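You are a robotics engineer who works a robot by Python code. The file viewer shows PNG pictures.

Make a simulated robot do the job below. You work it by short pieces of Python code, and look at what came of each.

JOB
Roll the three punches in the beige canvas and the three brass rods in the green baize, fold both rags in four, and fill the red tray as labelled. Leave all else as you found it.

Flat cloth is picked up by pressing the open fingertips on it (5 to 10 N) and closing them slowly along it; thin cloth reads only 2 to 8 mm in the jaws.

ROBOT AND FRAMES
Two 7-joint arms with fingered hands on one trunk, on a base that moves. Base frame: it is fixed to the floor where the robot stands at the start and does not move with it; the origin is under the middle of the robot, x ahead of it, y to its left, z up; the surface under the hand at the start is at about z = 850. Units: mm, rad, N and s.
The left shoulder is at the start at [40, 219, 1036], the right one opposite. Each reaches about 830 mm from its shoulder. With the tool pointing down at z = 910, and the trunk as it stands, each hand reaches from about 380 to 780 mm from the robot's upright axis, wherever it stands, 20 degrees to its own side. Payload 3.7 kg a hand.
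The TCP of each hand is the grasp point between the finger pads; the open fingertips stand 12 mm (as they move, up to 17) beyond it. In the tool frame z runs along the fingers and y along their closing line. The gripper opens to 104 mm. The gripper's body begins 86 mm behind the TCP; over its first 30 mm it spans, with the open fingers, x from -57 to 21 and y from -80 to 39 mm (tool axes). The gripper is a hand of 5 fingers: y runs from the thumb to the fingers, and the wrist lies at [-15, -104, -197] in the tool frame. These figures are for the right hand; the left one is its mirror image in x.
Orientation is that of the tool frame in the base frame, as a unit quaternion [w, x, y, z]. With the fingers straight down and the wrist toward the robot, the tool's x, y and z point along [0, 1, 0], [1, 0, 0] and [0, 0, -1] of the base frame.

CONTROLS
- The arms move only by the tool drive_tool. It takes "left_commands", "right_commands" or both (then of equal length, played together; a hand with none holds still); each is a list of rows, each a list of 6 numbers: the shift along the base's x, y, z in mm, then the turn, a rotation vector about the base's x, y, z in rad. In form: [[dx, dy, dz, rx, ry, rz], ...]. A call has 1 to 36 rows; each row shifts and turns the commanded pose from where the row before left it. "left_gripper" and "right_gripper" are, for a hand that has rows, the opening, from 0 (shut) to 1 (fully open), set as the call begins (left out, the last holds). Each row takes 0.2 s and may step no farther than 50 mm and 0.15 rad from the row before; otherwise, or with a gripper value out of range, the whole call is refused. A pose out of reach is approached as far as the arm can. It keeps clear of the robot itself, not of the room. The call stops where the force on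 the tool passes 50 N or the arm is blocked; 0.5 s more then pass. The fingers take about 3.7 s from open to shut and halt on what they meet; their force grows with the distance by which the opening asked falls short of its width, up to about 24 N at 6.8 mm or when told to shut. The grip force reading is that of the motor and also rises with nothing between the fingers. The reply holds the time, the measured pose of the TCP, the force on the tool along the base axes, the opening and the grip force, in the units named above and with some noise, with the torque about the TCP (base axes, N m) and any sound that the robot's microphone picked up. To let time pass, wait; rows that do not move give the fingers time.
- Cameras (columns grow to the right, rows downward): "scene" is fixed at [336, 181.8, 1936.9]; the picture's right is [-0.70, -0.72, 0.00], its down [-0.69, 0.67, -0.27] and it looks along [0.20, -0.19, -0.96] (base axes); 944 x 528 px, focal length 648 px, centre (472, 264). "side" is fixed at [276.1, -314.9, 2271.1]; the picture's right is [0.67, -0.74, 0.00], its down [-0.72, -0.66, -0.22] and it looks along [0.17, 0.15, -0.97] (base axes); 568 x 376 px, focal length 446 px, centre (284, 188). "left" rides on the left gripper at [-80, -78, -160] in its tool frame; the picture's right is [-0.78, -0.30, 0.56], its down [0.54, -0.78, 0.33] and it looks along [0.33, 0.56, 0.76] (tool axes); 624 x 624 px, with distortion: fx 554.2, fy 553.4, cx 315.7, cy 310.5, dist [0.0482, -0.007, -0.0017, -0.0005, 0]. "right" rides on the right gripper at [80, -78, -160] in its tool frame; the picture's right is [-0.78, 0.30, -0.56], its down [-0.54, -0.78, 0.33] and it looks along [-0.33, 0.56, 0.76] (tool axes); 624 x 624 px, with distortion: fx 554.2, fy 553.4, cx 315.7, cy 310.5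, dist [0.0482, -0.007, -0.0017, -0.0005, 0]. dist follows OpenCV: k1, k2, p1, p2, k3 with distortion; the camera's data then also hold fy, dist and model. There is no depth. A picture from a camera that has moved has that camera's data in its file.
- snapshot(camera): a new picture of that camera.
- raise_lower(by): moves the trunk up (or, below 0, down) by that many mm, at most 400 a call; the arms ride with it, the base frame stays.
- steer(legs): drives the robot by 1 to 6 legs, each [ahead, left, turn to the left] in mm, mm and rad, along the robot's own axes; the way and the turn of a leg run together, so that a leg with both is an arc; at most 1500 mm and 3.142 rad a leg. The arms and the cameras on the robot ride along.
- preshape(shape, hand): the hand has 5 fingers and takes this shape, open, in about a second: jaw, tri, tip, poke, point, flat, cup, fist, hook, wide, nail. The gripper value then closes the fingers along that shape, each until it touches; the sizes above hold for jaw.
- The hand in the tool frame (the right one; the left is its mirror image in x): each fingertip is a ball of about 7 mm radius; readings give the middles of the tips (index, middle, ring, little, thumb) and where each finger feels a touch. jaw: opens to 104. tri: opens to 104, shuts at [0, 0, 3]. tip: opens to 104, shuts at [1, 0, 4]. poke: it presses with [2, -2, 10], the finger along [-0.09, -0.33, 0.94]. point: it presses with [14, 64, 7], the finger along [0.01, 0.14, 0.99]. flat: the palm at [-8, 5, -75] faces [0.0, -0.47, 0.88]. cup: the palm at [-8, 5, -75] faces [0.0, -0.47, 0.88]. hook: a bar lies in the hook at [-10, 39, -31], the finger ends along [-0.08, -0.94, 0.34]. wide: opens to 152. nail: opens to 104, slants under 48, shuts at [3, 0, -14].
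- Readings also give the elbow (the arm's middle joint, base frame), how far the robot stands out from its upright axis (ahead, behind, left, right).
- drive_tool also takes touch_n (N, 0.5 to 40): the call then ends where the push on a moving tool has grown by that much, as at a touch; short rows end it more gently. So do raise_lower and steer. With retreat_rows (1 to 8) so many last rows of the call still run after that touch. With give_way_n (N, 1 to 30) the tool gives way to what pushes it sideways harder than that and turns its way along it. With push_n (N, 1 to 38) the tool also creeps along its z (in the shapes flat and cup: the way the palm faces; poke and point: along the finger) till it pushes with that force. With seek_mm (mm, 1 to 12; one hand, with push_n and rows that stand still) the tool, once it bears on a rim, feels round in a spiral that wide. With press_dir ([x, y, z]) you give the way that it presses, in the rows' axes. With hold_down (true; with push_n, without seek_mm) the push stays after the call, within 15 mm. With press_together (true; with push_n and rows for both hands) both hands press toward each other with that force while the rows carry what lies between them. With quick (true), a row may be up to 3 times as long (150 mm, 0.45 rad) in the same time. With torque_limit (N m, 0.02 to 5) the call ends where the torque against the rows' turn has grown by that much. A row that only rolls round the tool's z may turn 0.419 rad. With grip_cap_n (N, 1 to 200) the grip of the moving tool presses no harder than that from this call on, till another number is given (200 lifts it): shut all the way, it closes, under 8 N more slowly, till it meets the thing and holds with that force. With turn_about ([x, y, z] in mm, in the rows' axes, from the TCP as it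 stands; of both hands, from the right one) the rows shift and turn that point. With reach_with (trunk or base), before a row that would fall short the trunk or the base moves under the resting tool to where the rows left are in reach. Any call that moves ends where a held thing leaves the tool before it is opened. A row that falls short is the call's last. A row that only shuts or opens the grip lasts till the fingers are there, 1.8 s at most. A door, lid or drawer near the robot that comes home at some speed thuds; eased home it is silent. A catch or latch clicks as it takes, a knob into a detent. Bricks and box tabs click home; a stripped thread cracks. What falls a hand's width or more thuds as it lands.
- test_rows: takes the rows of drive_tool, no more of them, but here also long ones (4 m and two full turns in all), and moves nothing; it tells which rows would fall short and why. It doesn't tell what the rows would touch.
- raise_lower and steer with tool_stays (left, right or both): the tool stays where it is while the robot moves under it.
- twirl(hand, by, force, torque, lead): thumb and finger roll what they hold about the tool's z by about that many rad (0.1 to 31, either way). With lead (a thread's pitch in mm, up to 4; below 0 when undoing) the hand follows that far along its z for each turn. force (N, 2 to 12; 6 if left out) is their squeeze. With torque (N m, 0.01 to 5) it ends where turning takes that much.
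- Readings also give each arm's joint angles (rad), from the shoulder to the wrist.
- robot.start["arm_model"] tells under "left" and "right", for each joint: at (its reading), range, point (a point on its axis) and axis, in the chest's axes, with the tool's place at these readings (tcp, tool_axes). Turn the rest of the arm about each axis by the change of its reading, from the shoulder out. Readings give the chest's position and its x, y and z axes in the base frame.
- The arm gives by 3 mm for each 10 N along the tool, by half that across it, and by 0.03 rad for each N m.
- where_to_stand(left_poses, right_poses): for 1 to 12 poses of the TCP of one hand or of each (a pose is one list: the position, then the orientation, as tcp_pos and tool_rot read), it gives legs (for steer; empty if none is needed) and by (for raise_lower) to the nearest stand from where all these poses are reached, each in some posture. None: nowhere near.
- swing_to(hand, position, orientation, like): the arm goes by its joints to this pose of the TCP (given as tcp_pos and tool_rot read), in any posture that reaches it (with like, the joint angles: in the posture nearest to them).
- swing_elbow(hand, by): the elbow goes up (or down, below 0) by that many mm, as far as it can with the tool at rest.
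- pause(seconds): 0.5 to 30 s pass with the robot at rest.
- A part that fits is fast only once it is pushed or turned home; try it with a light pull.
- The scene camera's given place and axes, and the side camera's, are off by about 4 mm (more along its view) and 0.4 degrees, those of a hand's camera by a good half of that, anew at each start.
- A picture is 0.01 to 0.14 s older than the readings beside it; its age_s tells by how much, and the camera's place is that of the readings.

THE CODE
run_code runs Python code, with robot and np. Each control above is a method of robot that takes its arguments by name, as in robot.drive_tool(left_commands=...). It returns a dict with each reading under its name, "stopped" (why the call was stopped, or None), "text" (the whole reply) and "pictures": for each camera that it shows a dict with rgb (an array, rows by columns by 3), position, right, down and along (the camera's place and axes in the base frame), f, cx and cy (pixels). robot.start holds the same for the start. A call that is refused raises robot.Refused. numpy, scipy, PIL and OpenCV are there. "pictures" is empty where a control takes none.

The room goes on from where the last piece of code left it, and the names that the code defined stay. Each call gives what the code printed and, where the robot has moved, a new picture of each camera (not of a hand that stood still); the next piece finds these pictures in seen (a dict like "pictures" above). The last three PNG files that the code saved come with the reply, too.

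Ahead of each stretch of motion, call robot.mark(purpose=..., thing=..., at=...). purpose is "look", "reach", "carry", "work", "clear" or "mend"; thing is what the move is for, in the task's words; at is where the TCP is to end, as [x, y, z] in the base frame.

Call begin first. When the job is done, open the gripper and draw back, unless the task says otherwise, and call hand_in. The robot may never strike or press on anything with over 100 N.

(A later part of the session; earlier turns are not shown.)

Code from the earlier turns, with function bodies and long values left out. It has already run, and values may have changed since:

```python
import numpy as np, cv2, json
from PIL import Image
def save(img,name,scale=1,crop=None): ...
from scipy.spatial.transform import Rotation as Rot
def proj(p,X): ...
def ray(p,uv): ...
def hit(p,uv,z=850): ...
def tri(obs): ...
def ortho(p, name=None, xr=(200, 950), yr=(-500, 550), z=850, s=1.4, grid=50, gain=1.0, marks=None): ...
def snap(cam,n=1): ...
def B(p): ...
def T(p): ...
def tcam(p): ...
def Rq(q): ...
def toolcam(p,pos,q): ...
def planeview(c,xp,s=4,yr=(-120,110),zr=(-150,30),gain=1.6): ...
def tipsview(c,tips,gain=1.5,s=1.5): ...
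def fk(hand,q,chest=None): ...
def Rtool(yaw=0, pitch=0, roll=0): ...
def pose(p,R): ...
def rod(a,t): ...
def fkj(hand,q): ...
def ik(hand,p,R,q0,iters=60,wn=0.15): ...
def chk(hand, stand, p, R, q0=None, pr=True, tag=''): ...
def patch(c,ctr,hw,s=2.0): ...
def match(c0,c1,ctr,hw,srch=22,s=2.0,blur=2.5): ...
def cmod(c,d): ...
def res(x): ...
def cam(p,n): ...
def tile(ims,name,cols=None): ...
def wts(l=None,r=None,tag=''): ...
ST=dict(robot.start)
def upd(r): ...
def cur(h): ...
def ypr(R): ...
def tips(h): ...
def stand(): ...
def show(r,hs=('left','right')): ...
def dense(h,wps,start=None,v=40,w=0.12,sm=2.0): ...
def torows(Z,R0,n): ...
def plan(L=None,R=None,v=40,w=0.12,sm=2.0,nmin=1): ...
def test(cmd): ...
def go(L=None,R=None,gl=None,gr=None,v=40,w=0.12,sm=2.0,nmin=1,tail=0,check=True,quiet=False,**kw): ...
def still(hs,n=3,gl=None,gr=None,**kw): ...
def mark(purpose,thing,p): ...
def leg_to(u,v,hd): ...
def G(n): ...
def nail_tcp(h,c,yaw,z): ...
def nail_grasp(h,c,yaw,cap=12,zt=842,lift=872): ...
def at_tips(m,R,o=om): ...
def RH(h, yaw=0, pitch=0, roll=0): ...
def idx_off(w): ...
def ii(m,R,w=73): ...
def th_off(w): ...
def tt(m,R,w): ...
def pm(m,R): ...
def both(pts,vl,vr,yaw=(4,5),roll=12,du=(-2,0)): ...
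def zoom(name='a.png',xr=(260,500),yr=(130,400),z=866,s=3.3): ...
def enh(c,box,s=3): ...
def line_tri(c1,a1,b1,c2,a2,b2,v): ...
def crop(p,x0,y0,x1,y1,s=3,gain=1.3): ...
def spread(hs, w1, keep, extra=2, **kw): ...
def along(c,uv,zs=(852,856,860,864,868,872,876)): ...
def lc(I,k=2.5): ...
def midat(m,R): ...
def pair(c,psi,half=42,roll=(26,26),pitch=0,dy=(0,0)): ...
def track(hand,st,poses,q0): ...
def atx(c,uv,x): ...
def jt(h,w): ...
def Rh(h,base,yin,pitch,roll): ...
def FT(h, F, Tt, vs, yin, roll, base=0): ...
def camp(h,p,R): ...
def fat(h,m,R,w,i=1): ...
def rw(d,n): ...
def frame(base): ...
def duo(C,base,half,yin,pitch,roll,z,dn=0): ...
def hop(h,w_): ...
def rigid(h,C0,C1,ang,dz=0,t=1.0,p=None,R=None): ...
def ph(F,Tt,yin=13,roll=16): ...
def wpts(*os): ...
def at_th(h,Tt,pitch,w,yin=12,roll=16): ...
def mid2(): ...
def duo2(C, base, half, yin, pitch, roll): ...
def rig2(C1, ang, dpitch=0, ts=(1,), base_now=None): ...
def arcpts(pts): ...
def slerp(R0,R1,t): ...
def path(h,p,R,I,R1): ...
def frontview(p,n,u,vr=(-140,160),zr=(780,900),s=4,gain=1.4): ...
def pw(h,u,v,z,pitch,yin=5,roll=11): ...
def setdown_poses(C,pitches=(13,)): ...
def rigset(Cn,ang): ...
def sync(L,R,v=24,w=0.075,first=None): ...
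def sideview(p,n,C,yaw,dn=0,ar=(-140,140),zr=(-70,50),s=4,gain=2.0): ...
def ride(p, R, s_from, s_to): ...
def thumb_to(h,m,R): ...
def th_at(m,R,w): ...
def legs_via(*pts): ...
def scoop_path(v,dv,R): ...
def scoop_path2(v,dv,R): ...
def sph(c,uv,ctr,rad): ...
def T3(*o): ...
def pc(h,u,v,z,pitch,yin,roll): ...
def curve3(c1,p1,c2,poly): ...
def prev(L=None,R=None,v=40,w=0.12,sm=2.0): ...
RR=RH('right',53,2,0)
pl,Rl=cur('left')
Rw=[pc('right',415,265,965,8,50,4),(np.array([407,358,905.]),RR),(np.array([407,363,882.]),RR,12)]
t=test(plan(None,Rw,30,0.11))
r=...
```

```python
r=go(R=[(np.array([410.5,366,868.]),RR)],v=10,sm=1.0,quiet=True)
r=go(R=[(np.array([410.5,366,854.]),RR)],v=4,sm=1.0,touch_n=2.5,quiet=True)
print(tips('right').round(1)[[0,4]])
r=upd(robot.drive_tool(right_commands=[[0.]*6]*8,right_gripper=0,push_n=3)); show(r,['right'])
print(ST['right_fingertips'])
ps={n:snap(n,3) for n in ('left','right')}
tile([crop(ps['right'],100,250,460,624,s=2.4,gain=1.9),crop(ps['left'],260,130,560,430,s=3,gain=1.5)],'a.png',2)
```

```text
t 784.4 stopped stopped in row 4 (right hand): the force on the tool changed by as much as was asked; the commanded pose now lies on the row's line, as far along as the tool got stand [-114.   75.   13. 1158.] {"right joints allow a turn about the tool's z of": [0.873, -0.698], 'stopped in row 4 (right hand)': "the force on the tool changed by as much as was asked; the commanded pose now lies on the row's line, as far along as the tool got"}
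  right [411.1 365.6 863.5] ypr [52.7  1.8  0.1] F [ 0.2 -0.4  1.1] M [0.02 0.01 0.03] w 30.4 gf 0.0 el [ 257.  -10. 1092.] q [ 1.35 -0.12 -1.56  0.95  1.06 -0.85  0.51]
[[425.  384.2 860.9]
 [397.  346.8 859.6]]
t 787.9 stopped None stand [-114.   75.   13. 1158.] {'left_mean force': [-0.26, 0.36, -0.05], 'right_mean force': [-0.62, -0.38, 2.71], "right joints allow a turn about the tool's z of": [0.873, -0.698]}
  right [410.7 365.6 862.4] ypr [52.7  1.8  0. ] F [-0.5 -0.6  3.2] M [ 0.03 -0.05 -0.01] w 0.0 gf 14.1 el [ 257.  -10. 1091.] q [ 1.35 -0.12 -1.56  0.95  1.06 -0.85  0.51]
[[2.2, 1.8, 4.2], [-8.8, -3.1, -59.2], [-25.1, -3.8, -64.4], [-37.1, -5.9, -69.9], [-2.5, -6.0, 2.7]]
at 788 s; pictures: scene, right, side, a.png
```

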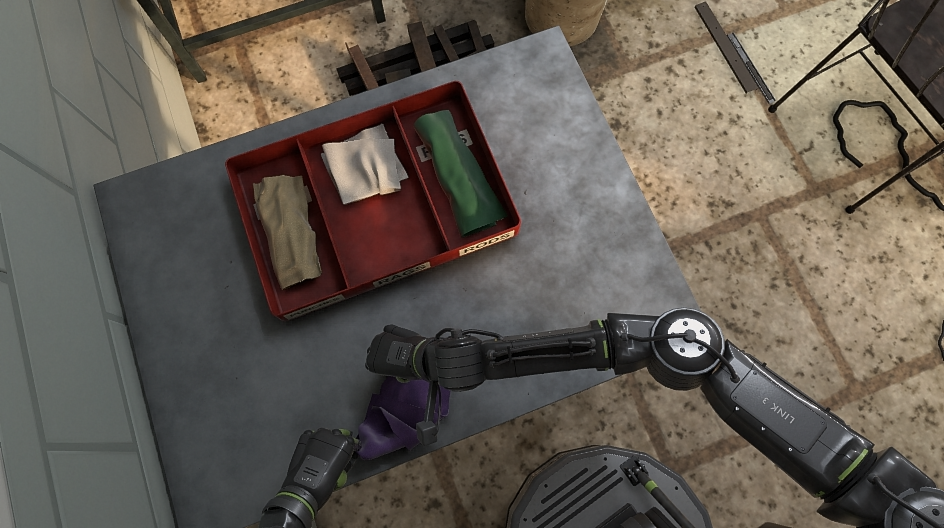

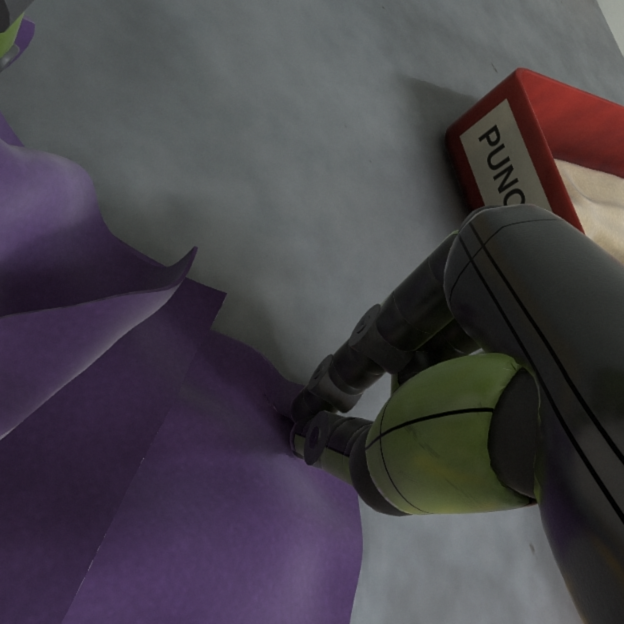

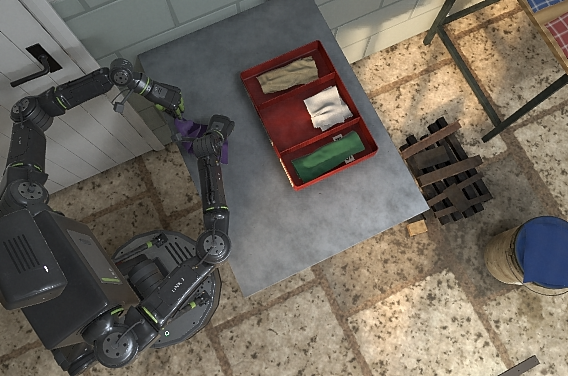

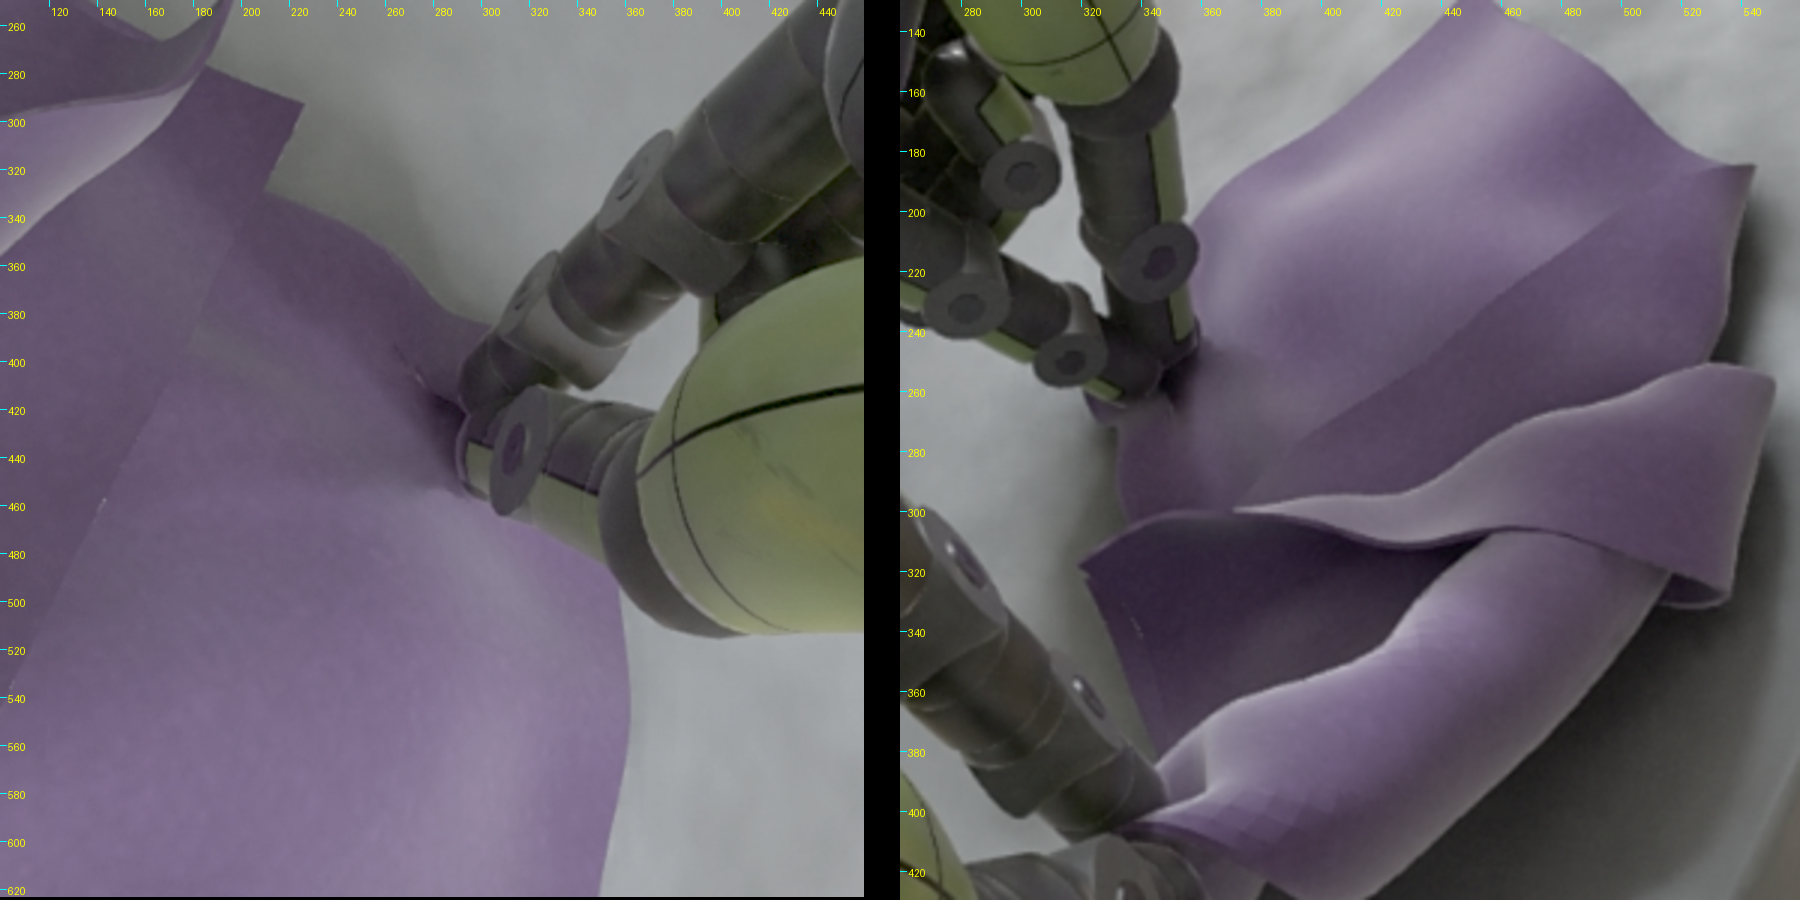

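```python
r=go(R=[(np.array([410,364,884.]),RR)],v=8,sm=1.0)
print(ST['right_fingertips'])
ps={n:snap(n,3) for n in ('left','right')}
tile([crop(ps['right'],100,250,460,624,s=2.4,gain=1.9),crop(ps['left'],260,130,560,430,s=3,gain=1.5)],'a.png',2)
```

```text
t 789.2 stopped None stand [-114.   75.   13. 1158.] {"right joints allow a turn about the tool's z of": [0.873, -0.698]}
  right [410.6 364.  883.6] ypr [53.2  2.2  0.1] F [-0.2 -0.7  0.3] M [ 0.06 -0.03  0.01] w 0.0 gf 3.4 el [ 261.  -15. 1100.] q [ 1.38 -0.1  -1.54  1.    1.07 -0.88  0.51]
[[2.7, 4.0, 3.7], [-7.7, -1.7, -59.8], [-25.2, -3.7, -66.4], [-36.9, -5.0, -70.9], [-2.5, -6.0, 2.7]]
at 790 s; pictures: scene, right, side, a.png
```

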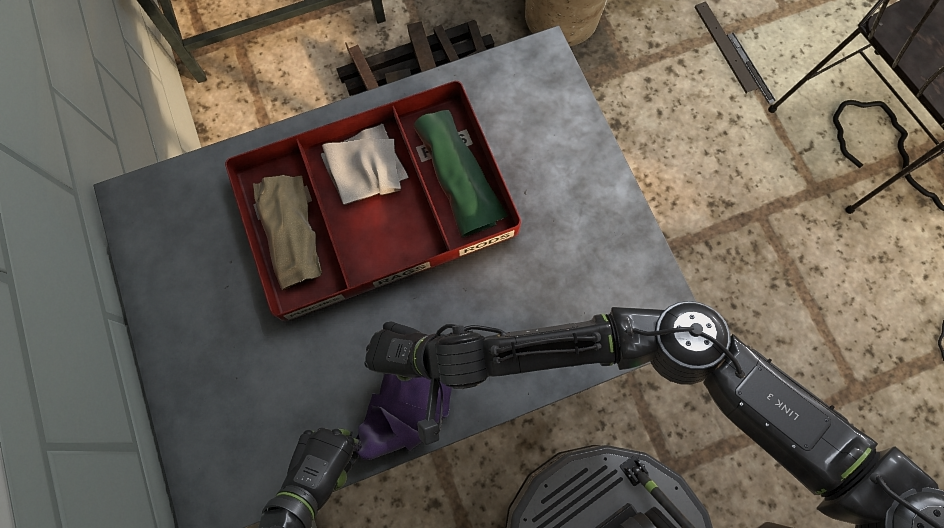

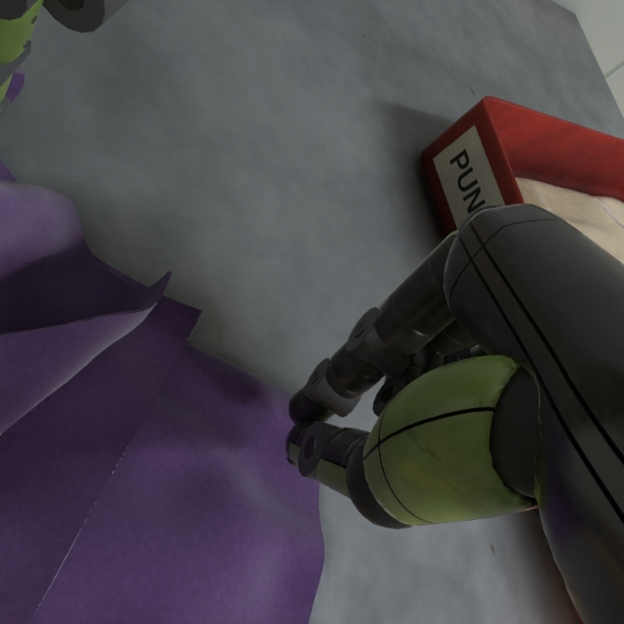

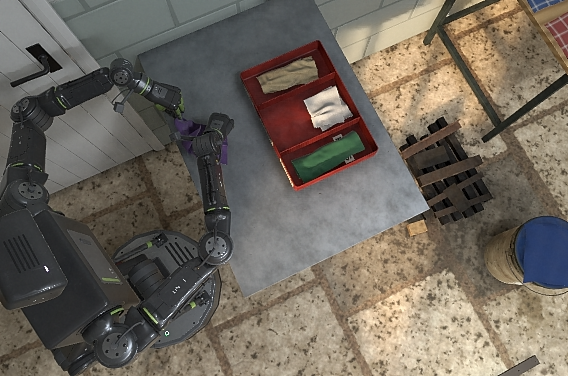

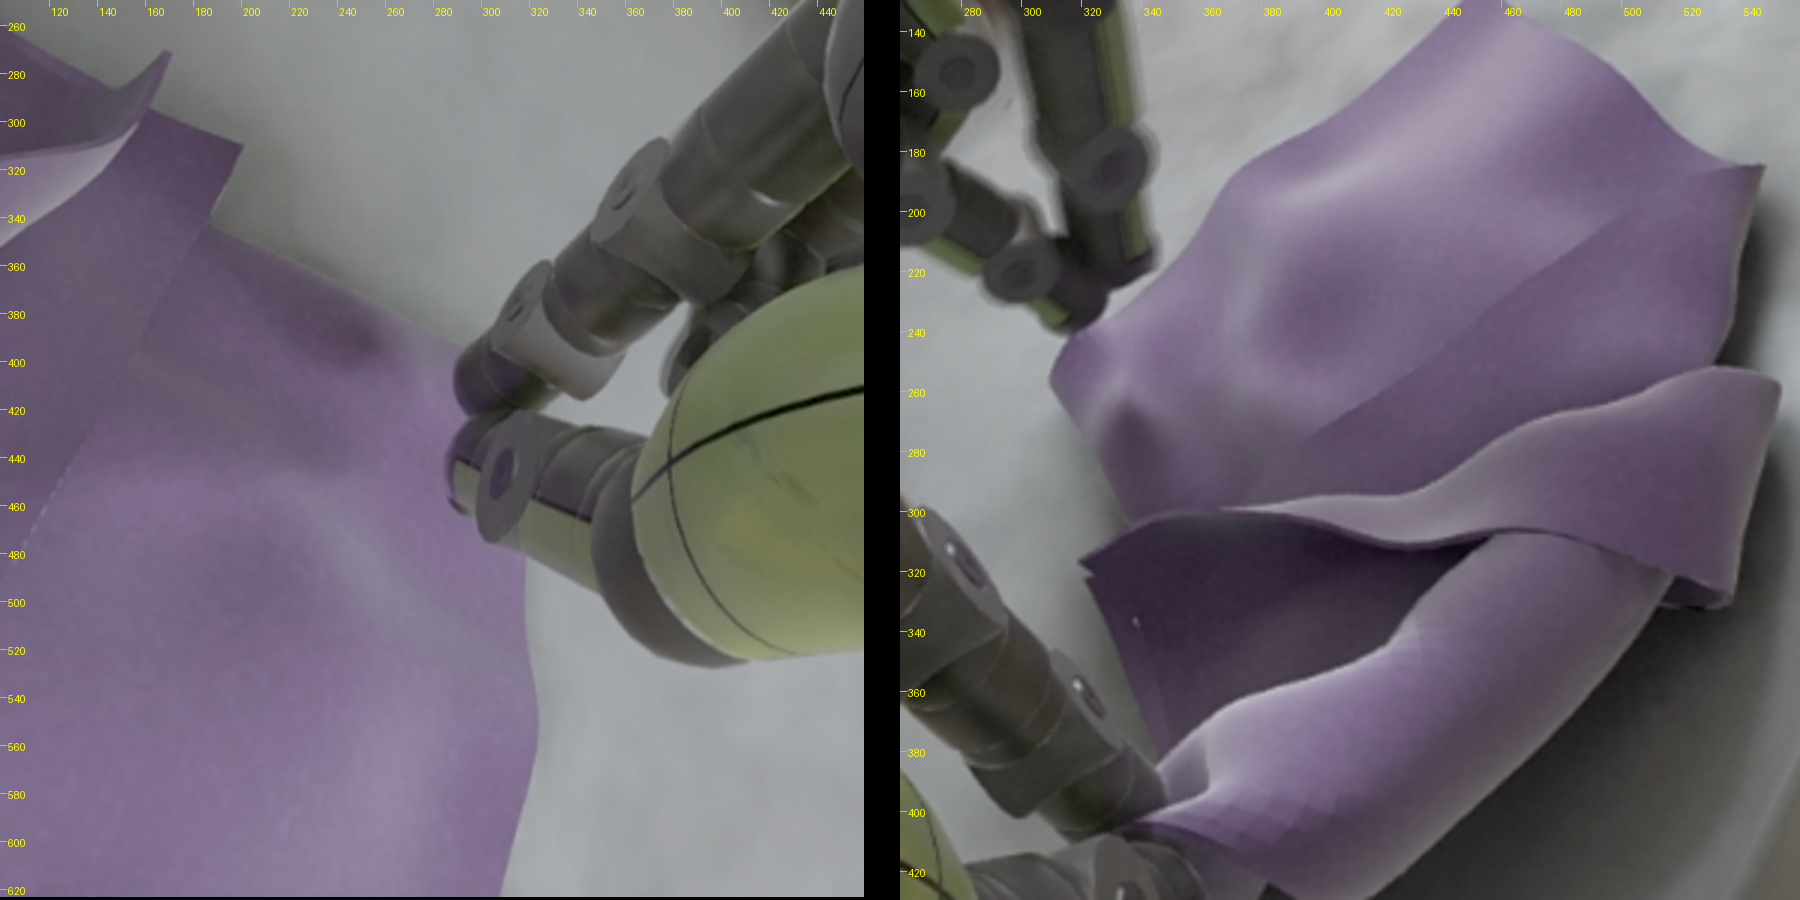

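```python
RR=RH('right',53,-4,0)
mark('mend','purple rag: pinch the other end of its fold again',(413,370,863))
r=go(R=[(np.array([413,370,878.]),RR,-5)],gr=32/104,sm=1.0,tail=1)
ps={n:snap(n,3) for n in ('left','right')}
print(tips('right').round(1)[[0,4]])
tile([crop(ps['left'],260,130,560,430,s=2.8,gain=1.5),ortho(cam(ps['right'],'right'),None,xr=(340,480),yr=(290,430),z=860,s=6,grid=10,gain=1.6,marks=tips('right')[[0,4]])],'a.png',2)
```

```text
t 791.4 stopped None stand [-114.   75.   13. 1158.] {"right joints allow a turn about the tool's z of": [0.698, -0.349]}
  right [412.6 370.9 877.8] ypr [53.3 -4.   0. ] F [-0.3 -0.6  0.6] M [ 0.05 -0.03  0.01] w 31.8 gf 0.1 el [ 246.   20. 1105.] q [ 1.39 -0.22 -1.51  0.76  1.19 -0.96  0.34]
[[427.  389.9 871.5]
 [398.4 351.6 876.3]]
at 791 s; pictures: scene, right, side, a.png
```

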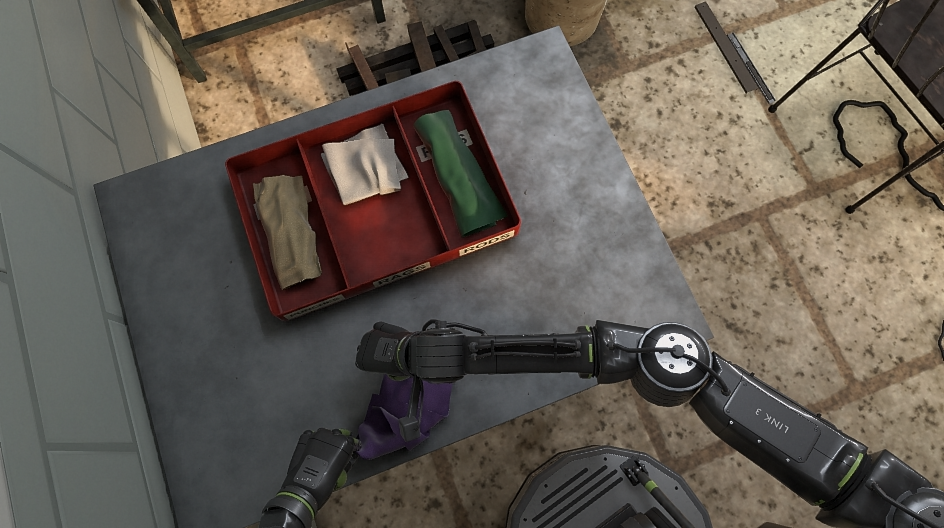

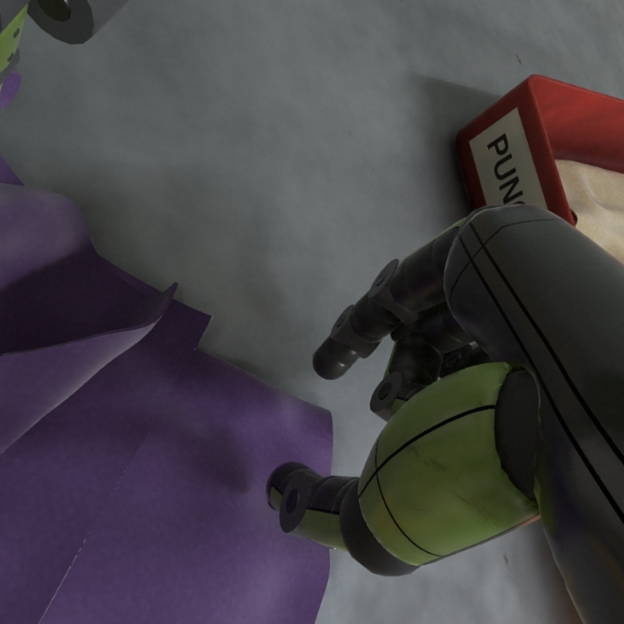

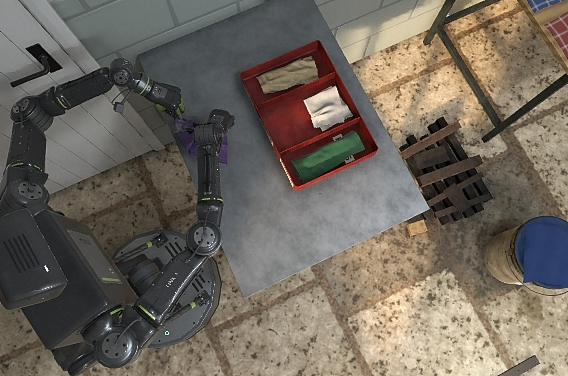

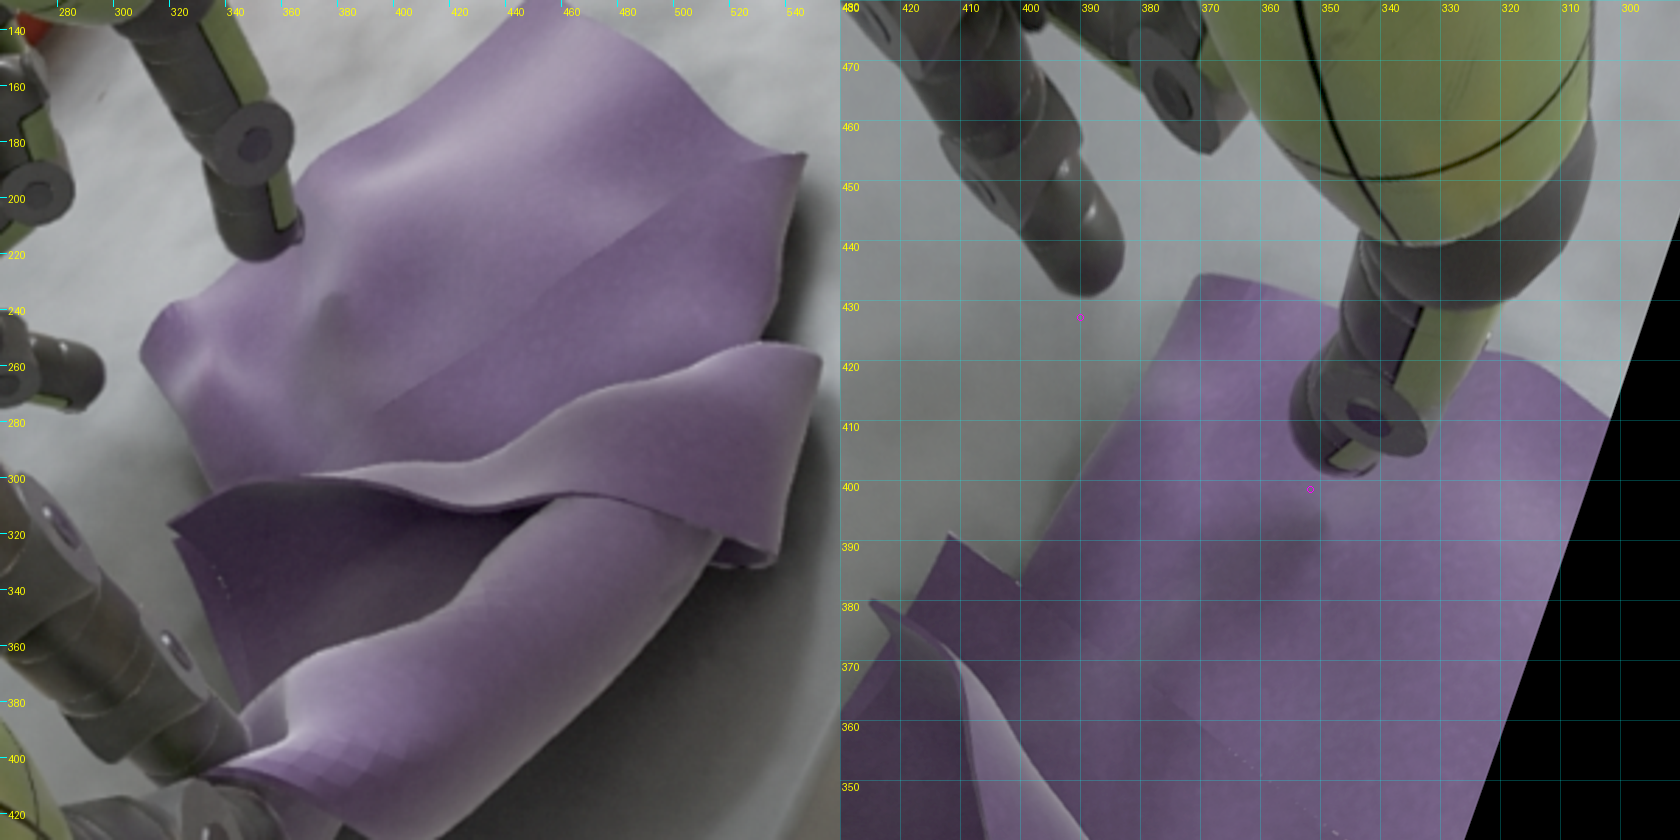

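```python
r=go(R=[(np.array([413.5,373,856.]),RR)],v=5,sm=1.0,touch_n=2.5,quiet=True)
r=upd(robot.drive_tool(right_commands=[[0.]*6]*3,push_n=5)); 
print(tips('right').round(1)[[0,4]],ST['right_touch'],np.round(T(ST['right_force']),1))
p1=snap('left',2)
r=upd(robot.drive_tool(right_commands=[[0.]*6]*8,right_gripper=0,push_n=5)); show(r,['right'])
print(ST['right_fingertips'])
ps={n:snap(n,3) for n in ('left','right')}
tile([crop(p1,260,180,420,340,s=4,gain=1.5),crop(ps['left'],260,180,420,340,s=4,gain=1.5),crop(ps['right'],200,320,400,520,s=3.2,gain=1.9)],'a.png',3)
```

```text
t 793.1 stopped stopped in row 6 (right hand): the force on the tool changed by as much as was asked; the commanded pose now lies on the row's line, as far along as the tool got stand [-114.   75.   13. 1158.] {"right joints allow a turn about the tool's z of": [0.524, -0.349], 'stopped in row 6 (right hand)': "the force on the tool changed by as much as was asked; the commanded pose now lies on the row's line, as far along as the tool got"}
  right [413.5 372.2 863.2] ypr [52.7 -3.9  0.1] F [-0.2 -0.6  0.5] M [ 0.08 -0.02  0.02] w 31.5 gf 0.0 el [ 241.   25. 1097.] q [ 1.36 -0.24 -1.51  0.73  1.18 -0.93  0.33]
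[[426.9 390.3 856.9]
 [399.  353.4 860.3]] [[3.3, 24.6, 12.2], None, None, None, None] [-0.7  0.2  4. ]
t 797.7 stopped None stand [-114.   75.   13. 1158.] {'left_mean force': [-0.2, 0.22, -0.13], 'right_mean force': [-0.18, -0.45, 4.87], "right joints allow a turn about the tool's z of": [0.524, -0.349]}
  right [413.7 372.1 861.6] ypr [52.7 -3.9  0. ] F [ 0.1 -1.4  7. ] M [ 0.01 -0.02  0.01] w 0.0 gf 14.2 el [ 240.   26. 1096.] q [ 1.36 -0.24 -1.51  0.72  1.17 -0.93  0.33]
[[2.1, 5.1, 4.0], [-8.2, -1.4, -58.6], [-24.2, -5.1, -66.2], [-36.5, -6.4, -70.8], [0.0, -9.0, 4.5]]
at 798 s; pictures: scene, right, side, a.png
```

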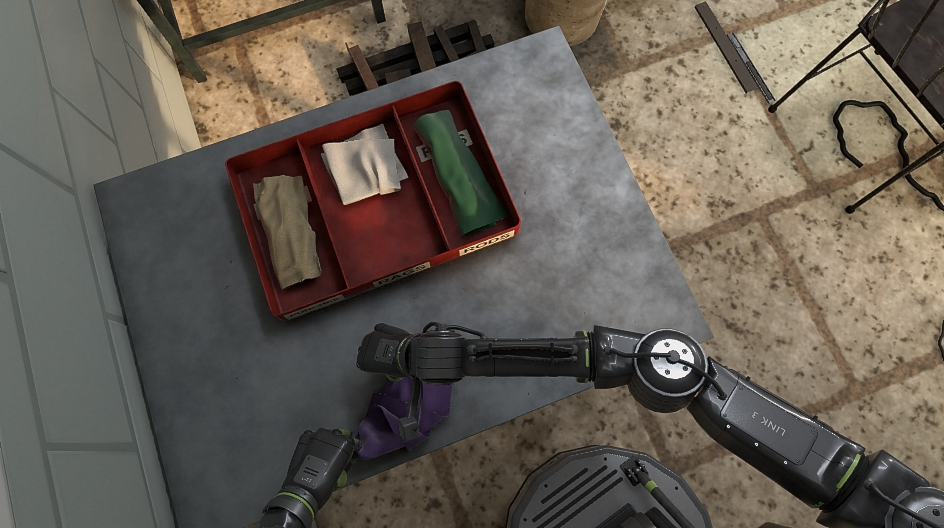

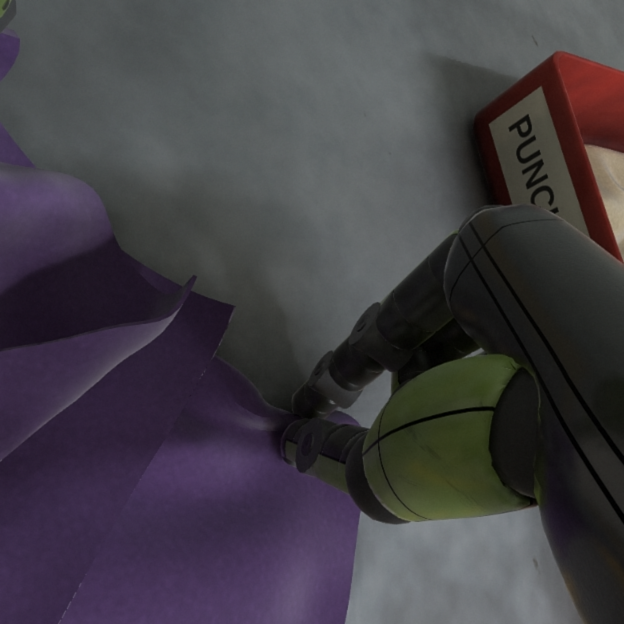

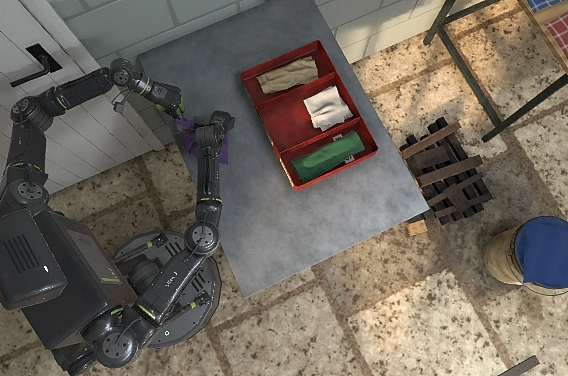

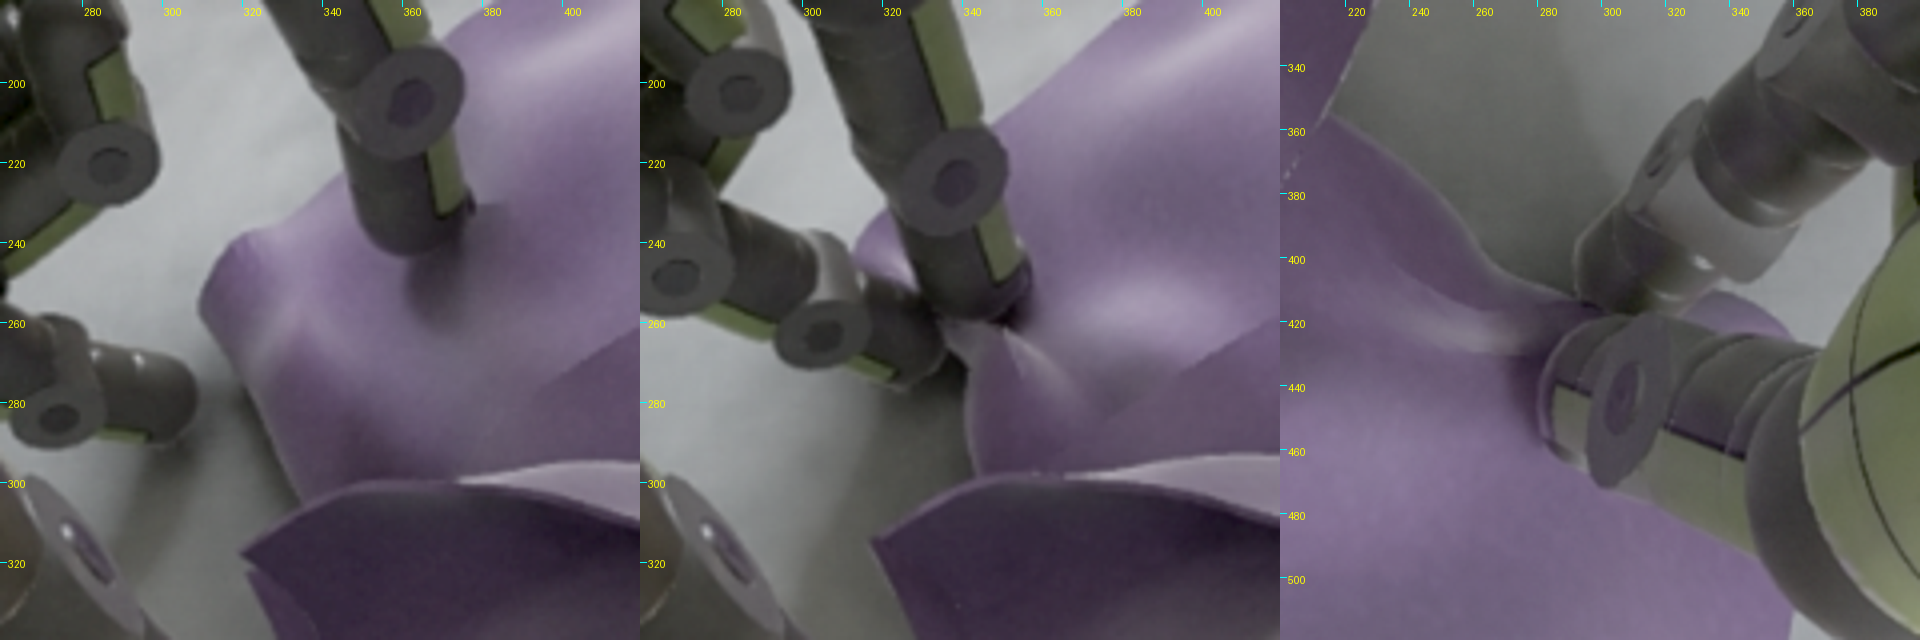

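```python
s0_=stand()[:3]; s1_=(-170,75,0)
tl=ride(*pc('left',255,192,1005,10,10,10),s0_,s1_); tr_=ride(*pc('right',255,8,1005,10,10,10),s0_,s1_)
print(np.round(tl[0]),np.round(tr_[0]))
Lw=[pc('left',307,455,935,12,38,6)+(14,),pc('left',300,400,995,12,25,8),tl]
Rw=[pc('right',412,362,895,0,52,1),pc('right',385,240,985,6,40,6),tr_]
Lw,Rw=sync(Lw,Rw,v=24,w=0.1)
prev(Lw,Rw); print(test(plan(Lw,Rw)))
Zl,_=dense('left',Lw); Zr,_=dense('right',Rw); print(np.round(np.linalg.norm(Zl[::8,:3]-Zr[::8,:3],axis=1)))
```

```text
[ 276.  282. 1009.] [ 317.  101. 1009.]
left err 0.0 margin 0.12 elbows [[-69, 586, 1035], [-70, 589, 1043], [-70, 595, 1059], [-48, 592, 1065], [16, 577, 1093]]
right err 0.0 margin 0.15 elbows [[241, 28, 1092], [268, -25, 1101], [289, -127, 1116], [278, -219, 1134], [251, -286, 1155]]
cam dist [174, 175, 177, 183, 189, 184, 158, 133, 121] tcp dist [145, 145, 147, 157, 171, 180, 181, 183, 184]
every row is in reach
[145. 145. 145. 145. 145. 147. 149. 153. 157. 162. 167. 172. 177. 180.
 181. 181. 181. 182. 182. 183. 184. 185.]
at 798 s; pictures: scene, side
```

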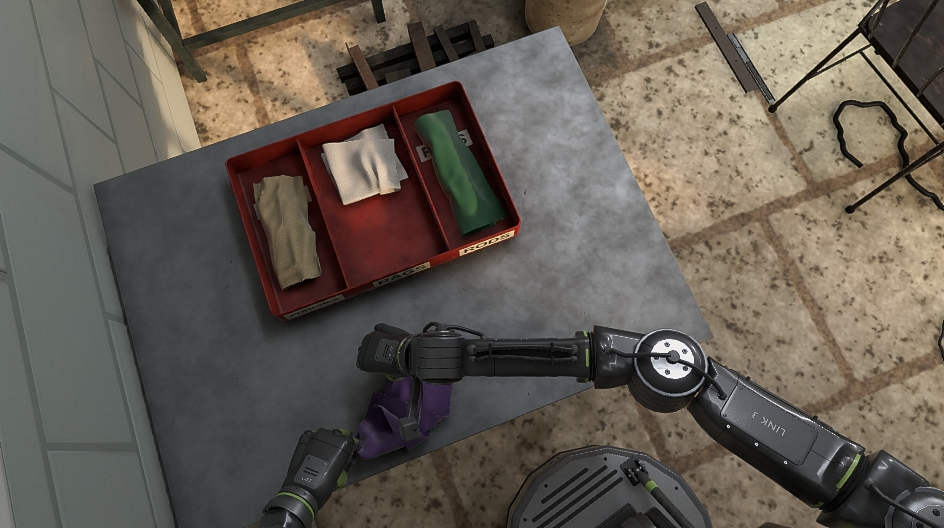

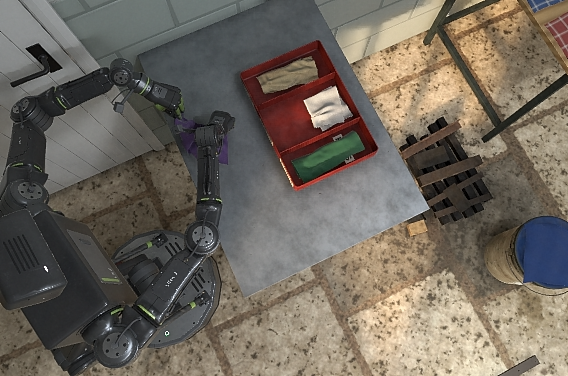

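```python
mark('mend','purple rag: hang it from its fold',(317,101,1009))
r=go(L=Lw,R=Rw)
print(ST['left_fingertips'][::4],ST['right_fingertips'][::4])
ps={n:snap(n,3) for n in ('left','right','scene','side')}
tile([crop(ps['left'],280,250,624,624,s=2.4,gain=1.9),crop(ps['right'],0,250,344,624,s=2.4,gain=1.9)],'a.png',2)
```

```text
t 802.5 stopped None stand [-114.   75.   13. 1160.] {"left joints allow a turn about the tool's z of": [4.014, -1.745], "right joints allow a turn about the tool's z of": [1.571, -4.189]}
  left [ 277.1  280.5 1009.3] ypr [ 2.2 10.  -9.8] F [-0.1 -0.3 -0.3] M [ 0.   -0.05  0.01] w 0.0 gf 11.9 el [  20.  552. 1040.] q [ 0.96  0.8  -0.78  2.38  0.81 -1.56  1.08]
  right [ 315.8  100.5 1005.7] ypr [22.5 10.   9.6] F [-0.3 -0.2  0.2] M [ 0.05 -0.03  0.03] w 0.0 gf 13.7 el [ 250. -284. 1136.] q [ 1.45  0.78 -1.37  2.35  0.81 -1.41  1.44]
[[-0.8, 4.6, 4.2], [-1.4, -8.5, 3.9]] [[2.4, 5.3, 4.5], [0.4, -9.4, 2.8]]
at 803 s; pictures: scene, right, left, side, a.png
```

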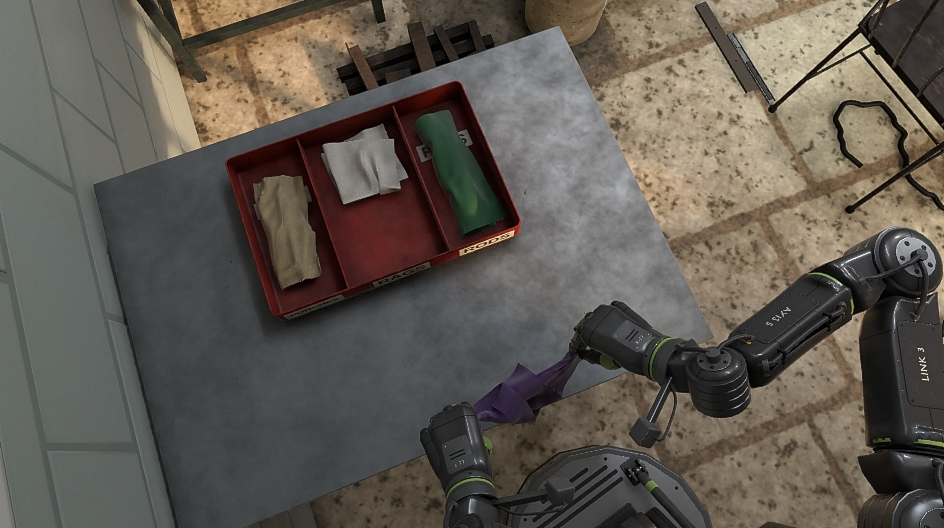

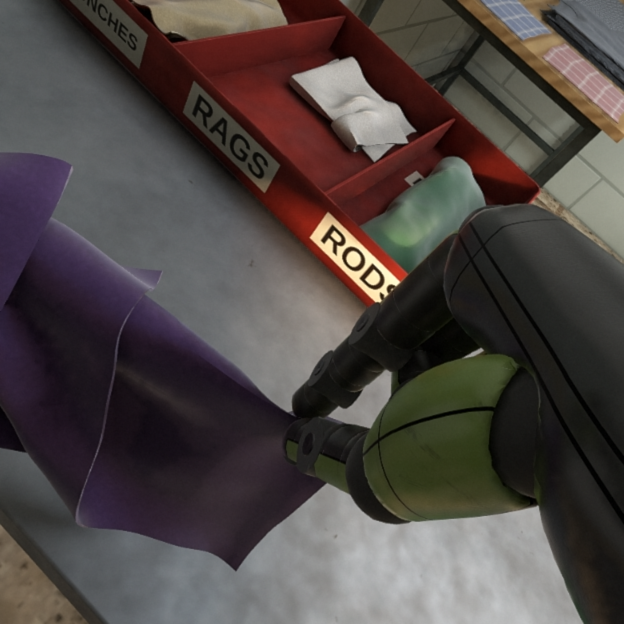

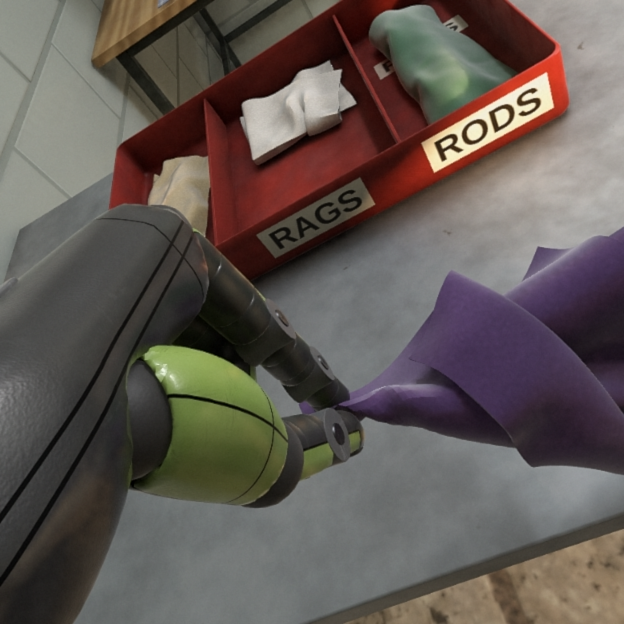

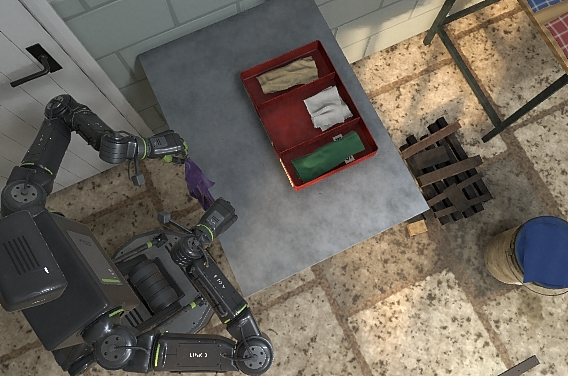

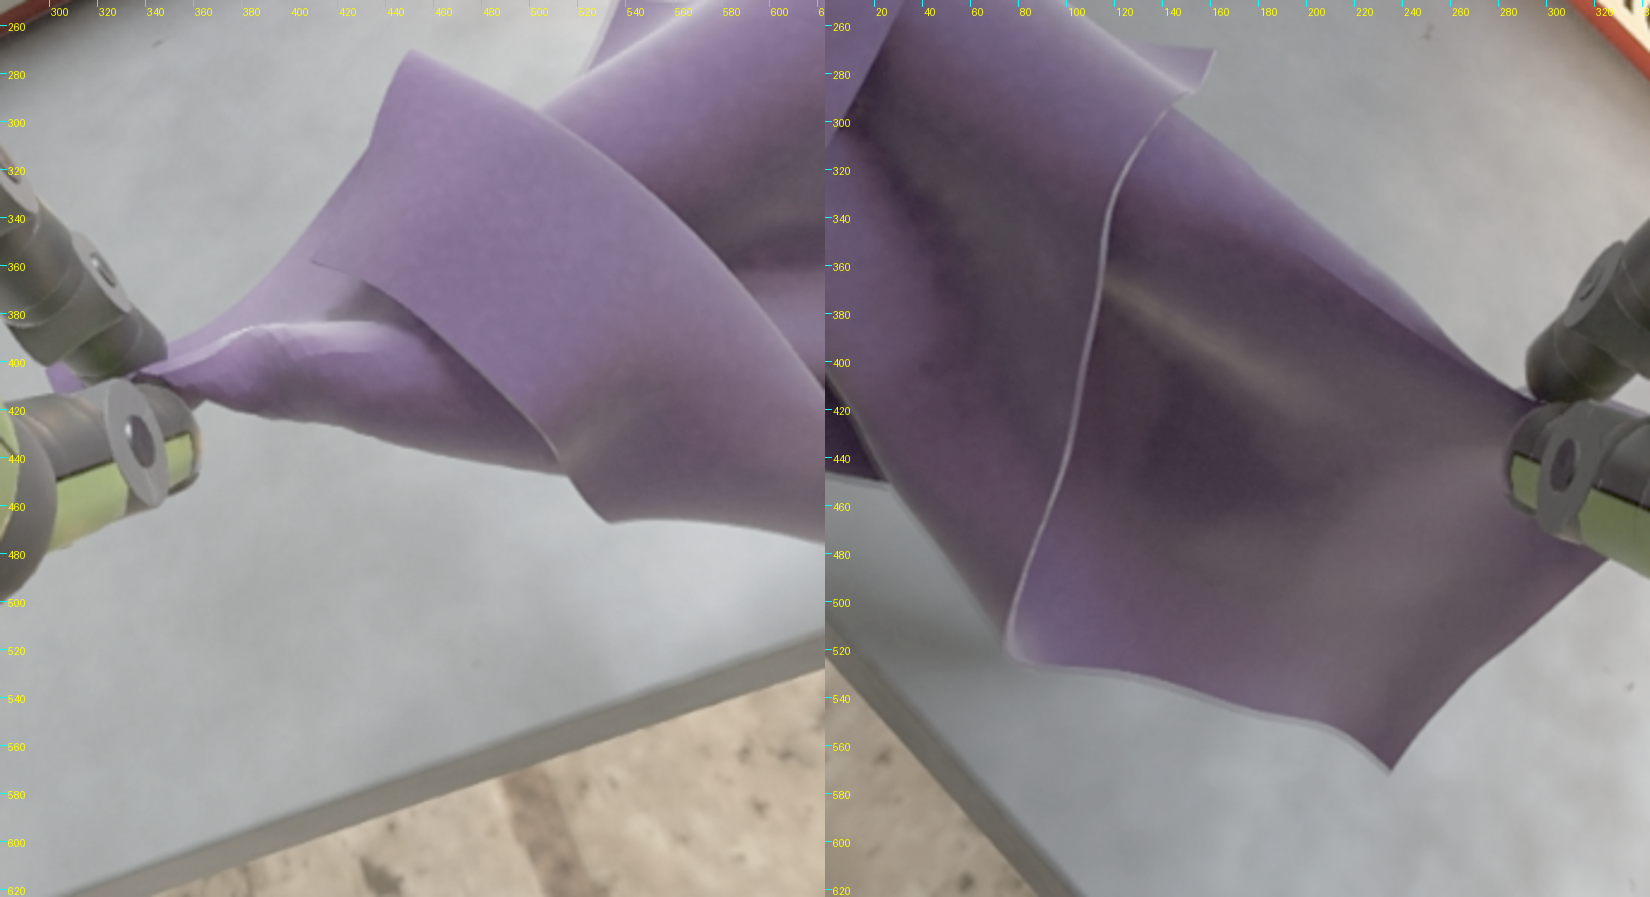

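```python
Lw=[pc('left',295,245,990,10,0,22),pc('left',318,185,985,10,0,38)]
Rw=[pc('right',325,100,1085,20,20,8),pc('right',335,105,1150,30,18,6)]
Lw,Rw=sync(Lw,Rw,v=20,w=0.1)
prev(Lw,Rw); t=test(plan(Lw,Rw)); print(t)
Zl,_=dense('left',Lw); Zr,_=dense('right',Rw); print(np.round(np.linalg.norm(Zl[::8,:3]-Zr[::8,:3],axis=1)))
```

```text
left err 0.0 margin 0.12 elbows [[18, 572, 1082], [13, 580, 1105], [11, 580, 1097], [21, 569, 1074], [28, 557, 1053]]
right err 0.0 margin 0.12 elbows [[252, -285, 1149], [251, -285, 1179], [247, -284, 1217], [240, -278, 1253], [234, -273, 1275]]
cam dist [119, 119, 121, 126, 135, 142, 147, 155, 159] tcp dist [184, 181, 175, 172, 174, 174, 175, 182, 185]
every row is in reach
[184. 183. 179. 175. 173. 173. 174. 175. 175. 177. 182. 185.]
at 803 s; pictures: scene, side
```

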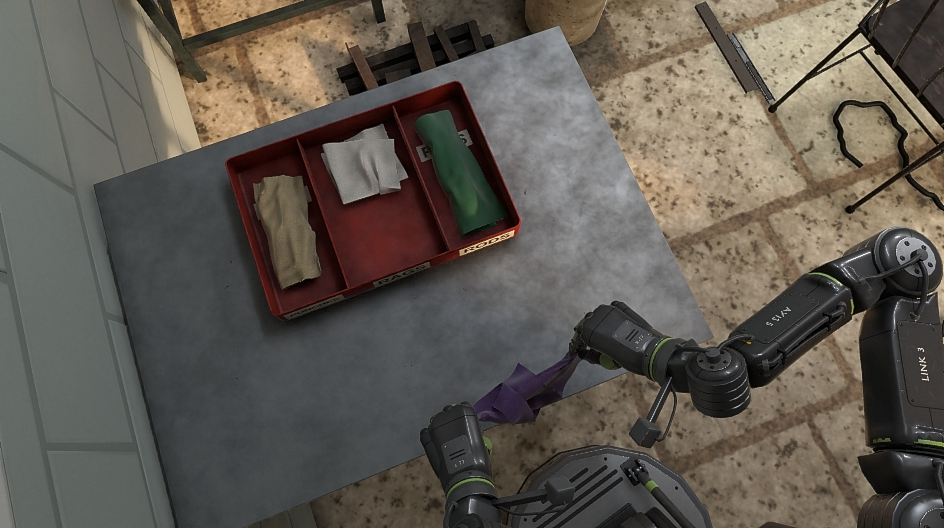

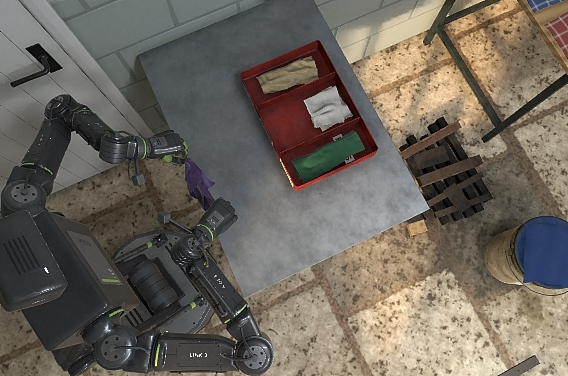

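```python
mark('mend','purple rag: untwist it',(335,105,1153))
r=go(L=Lw,R=Rw)
print(ST['left_fingertips'][::4],ST['right_fingertips'][::4])
ps={n:snap(n,3) for n in ('left','right','scene','side')}
tile([Image.fromarray(np.clip(255*(ps[n]['rgb']/255.)**(1/1.7),0,255).astype(np.uint8)).resize((900,900)) for n in ('left','right')],'a.png',2)
```

```text
t 805.8 stopped None stand [-114.   75.   13. 1158.] {"left joints allow a turn about the tool's z of": [3.665, -1.92], "right joints allow a turn about the tool's z of": [1.396, -4.363]}
  left [318.7 187.1 987.8] ypr [  0.5  10.1 -38.2] F [-0.6 -0.1  0.9] M [ 0.06 -0.07  0.1 ] w 0.0 gf 11.7 el [ 17. 516. 978.] q [ 0.74  0.66 -0.75  2.19  0.83 -1.09  1.1 ]
  right [ 334.6  104.7 1154.2] ypr [18.  30.2  6.2] F [-0.6 -0.4 -0.6] M [ 0.01 -0.03  0.04] w 0.0 gf 13.7 el [ 260. -258. 1204.] q [ 1.72  0.68 -1.24  2.38  0.78 -1.64  1.48]
[[-0.8, 4.6, 4.2], [-1.4, -8.5, 3.9]] [[2.4, 5.3, 4.5], [-1.0, -8.2, 2.8]]
at 807 s; pictures: scene, right, left, side, a.png
```

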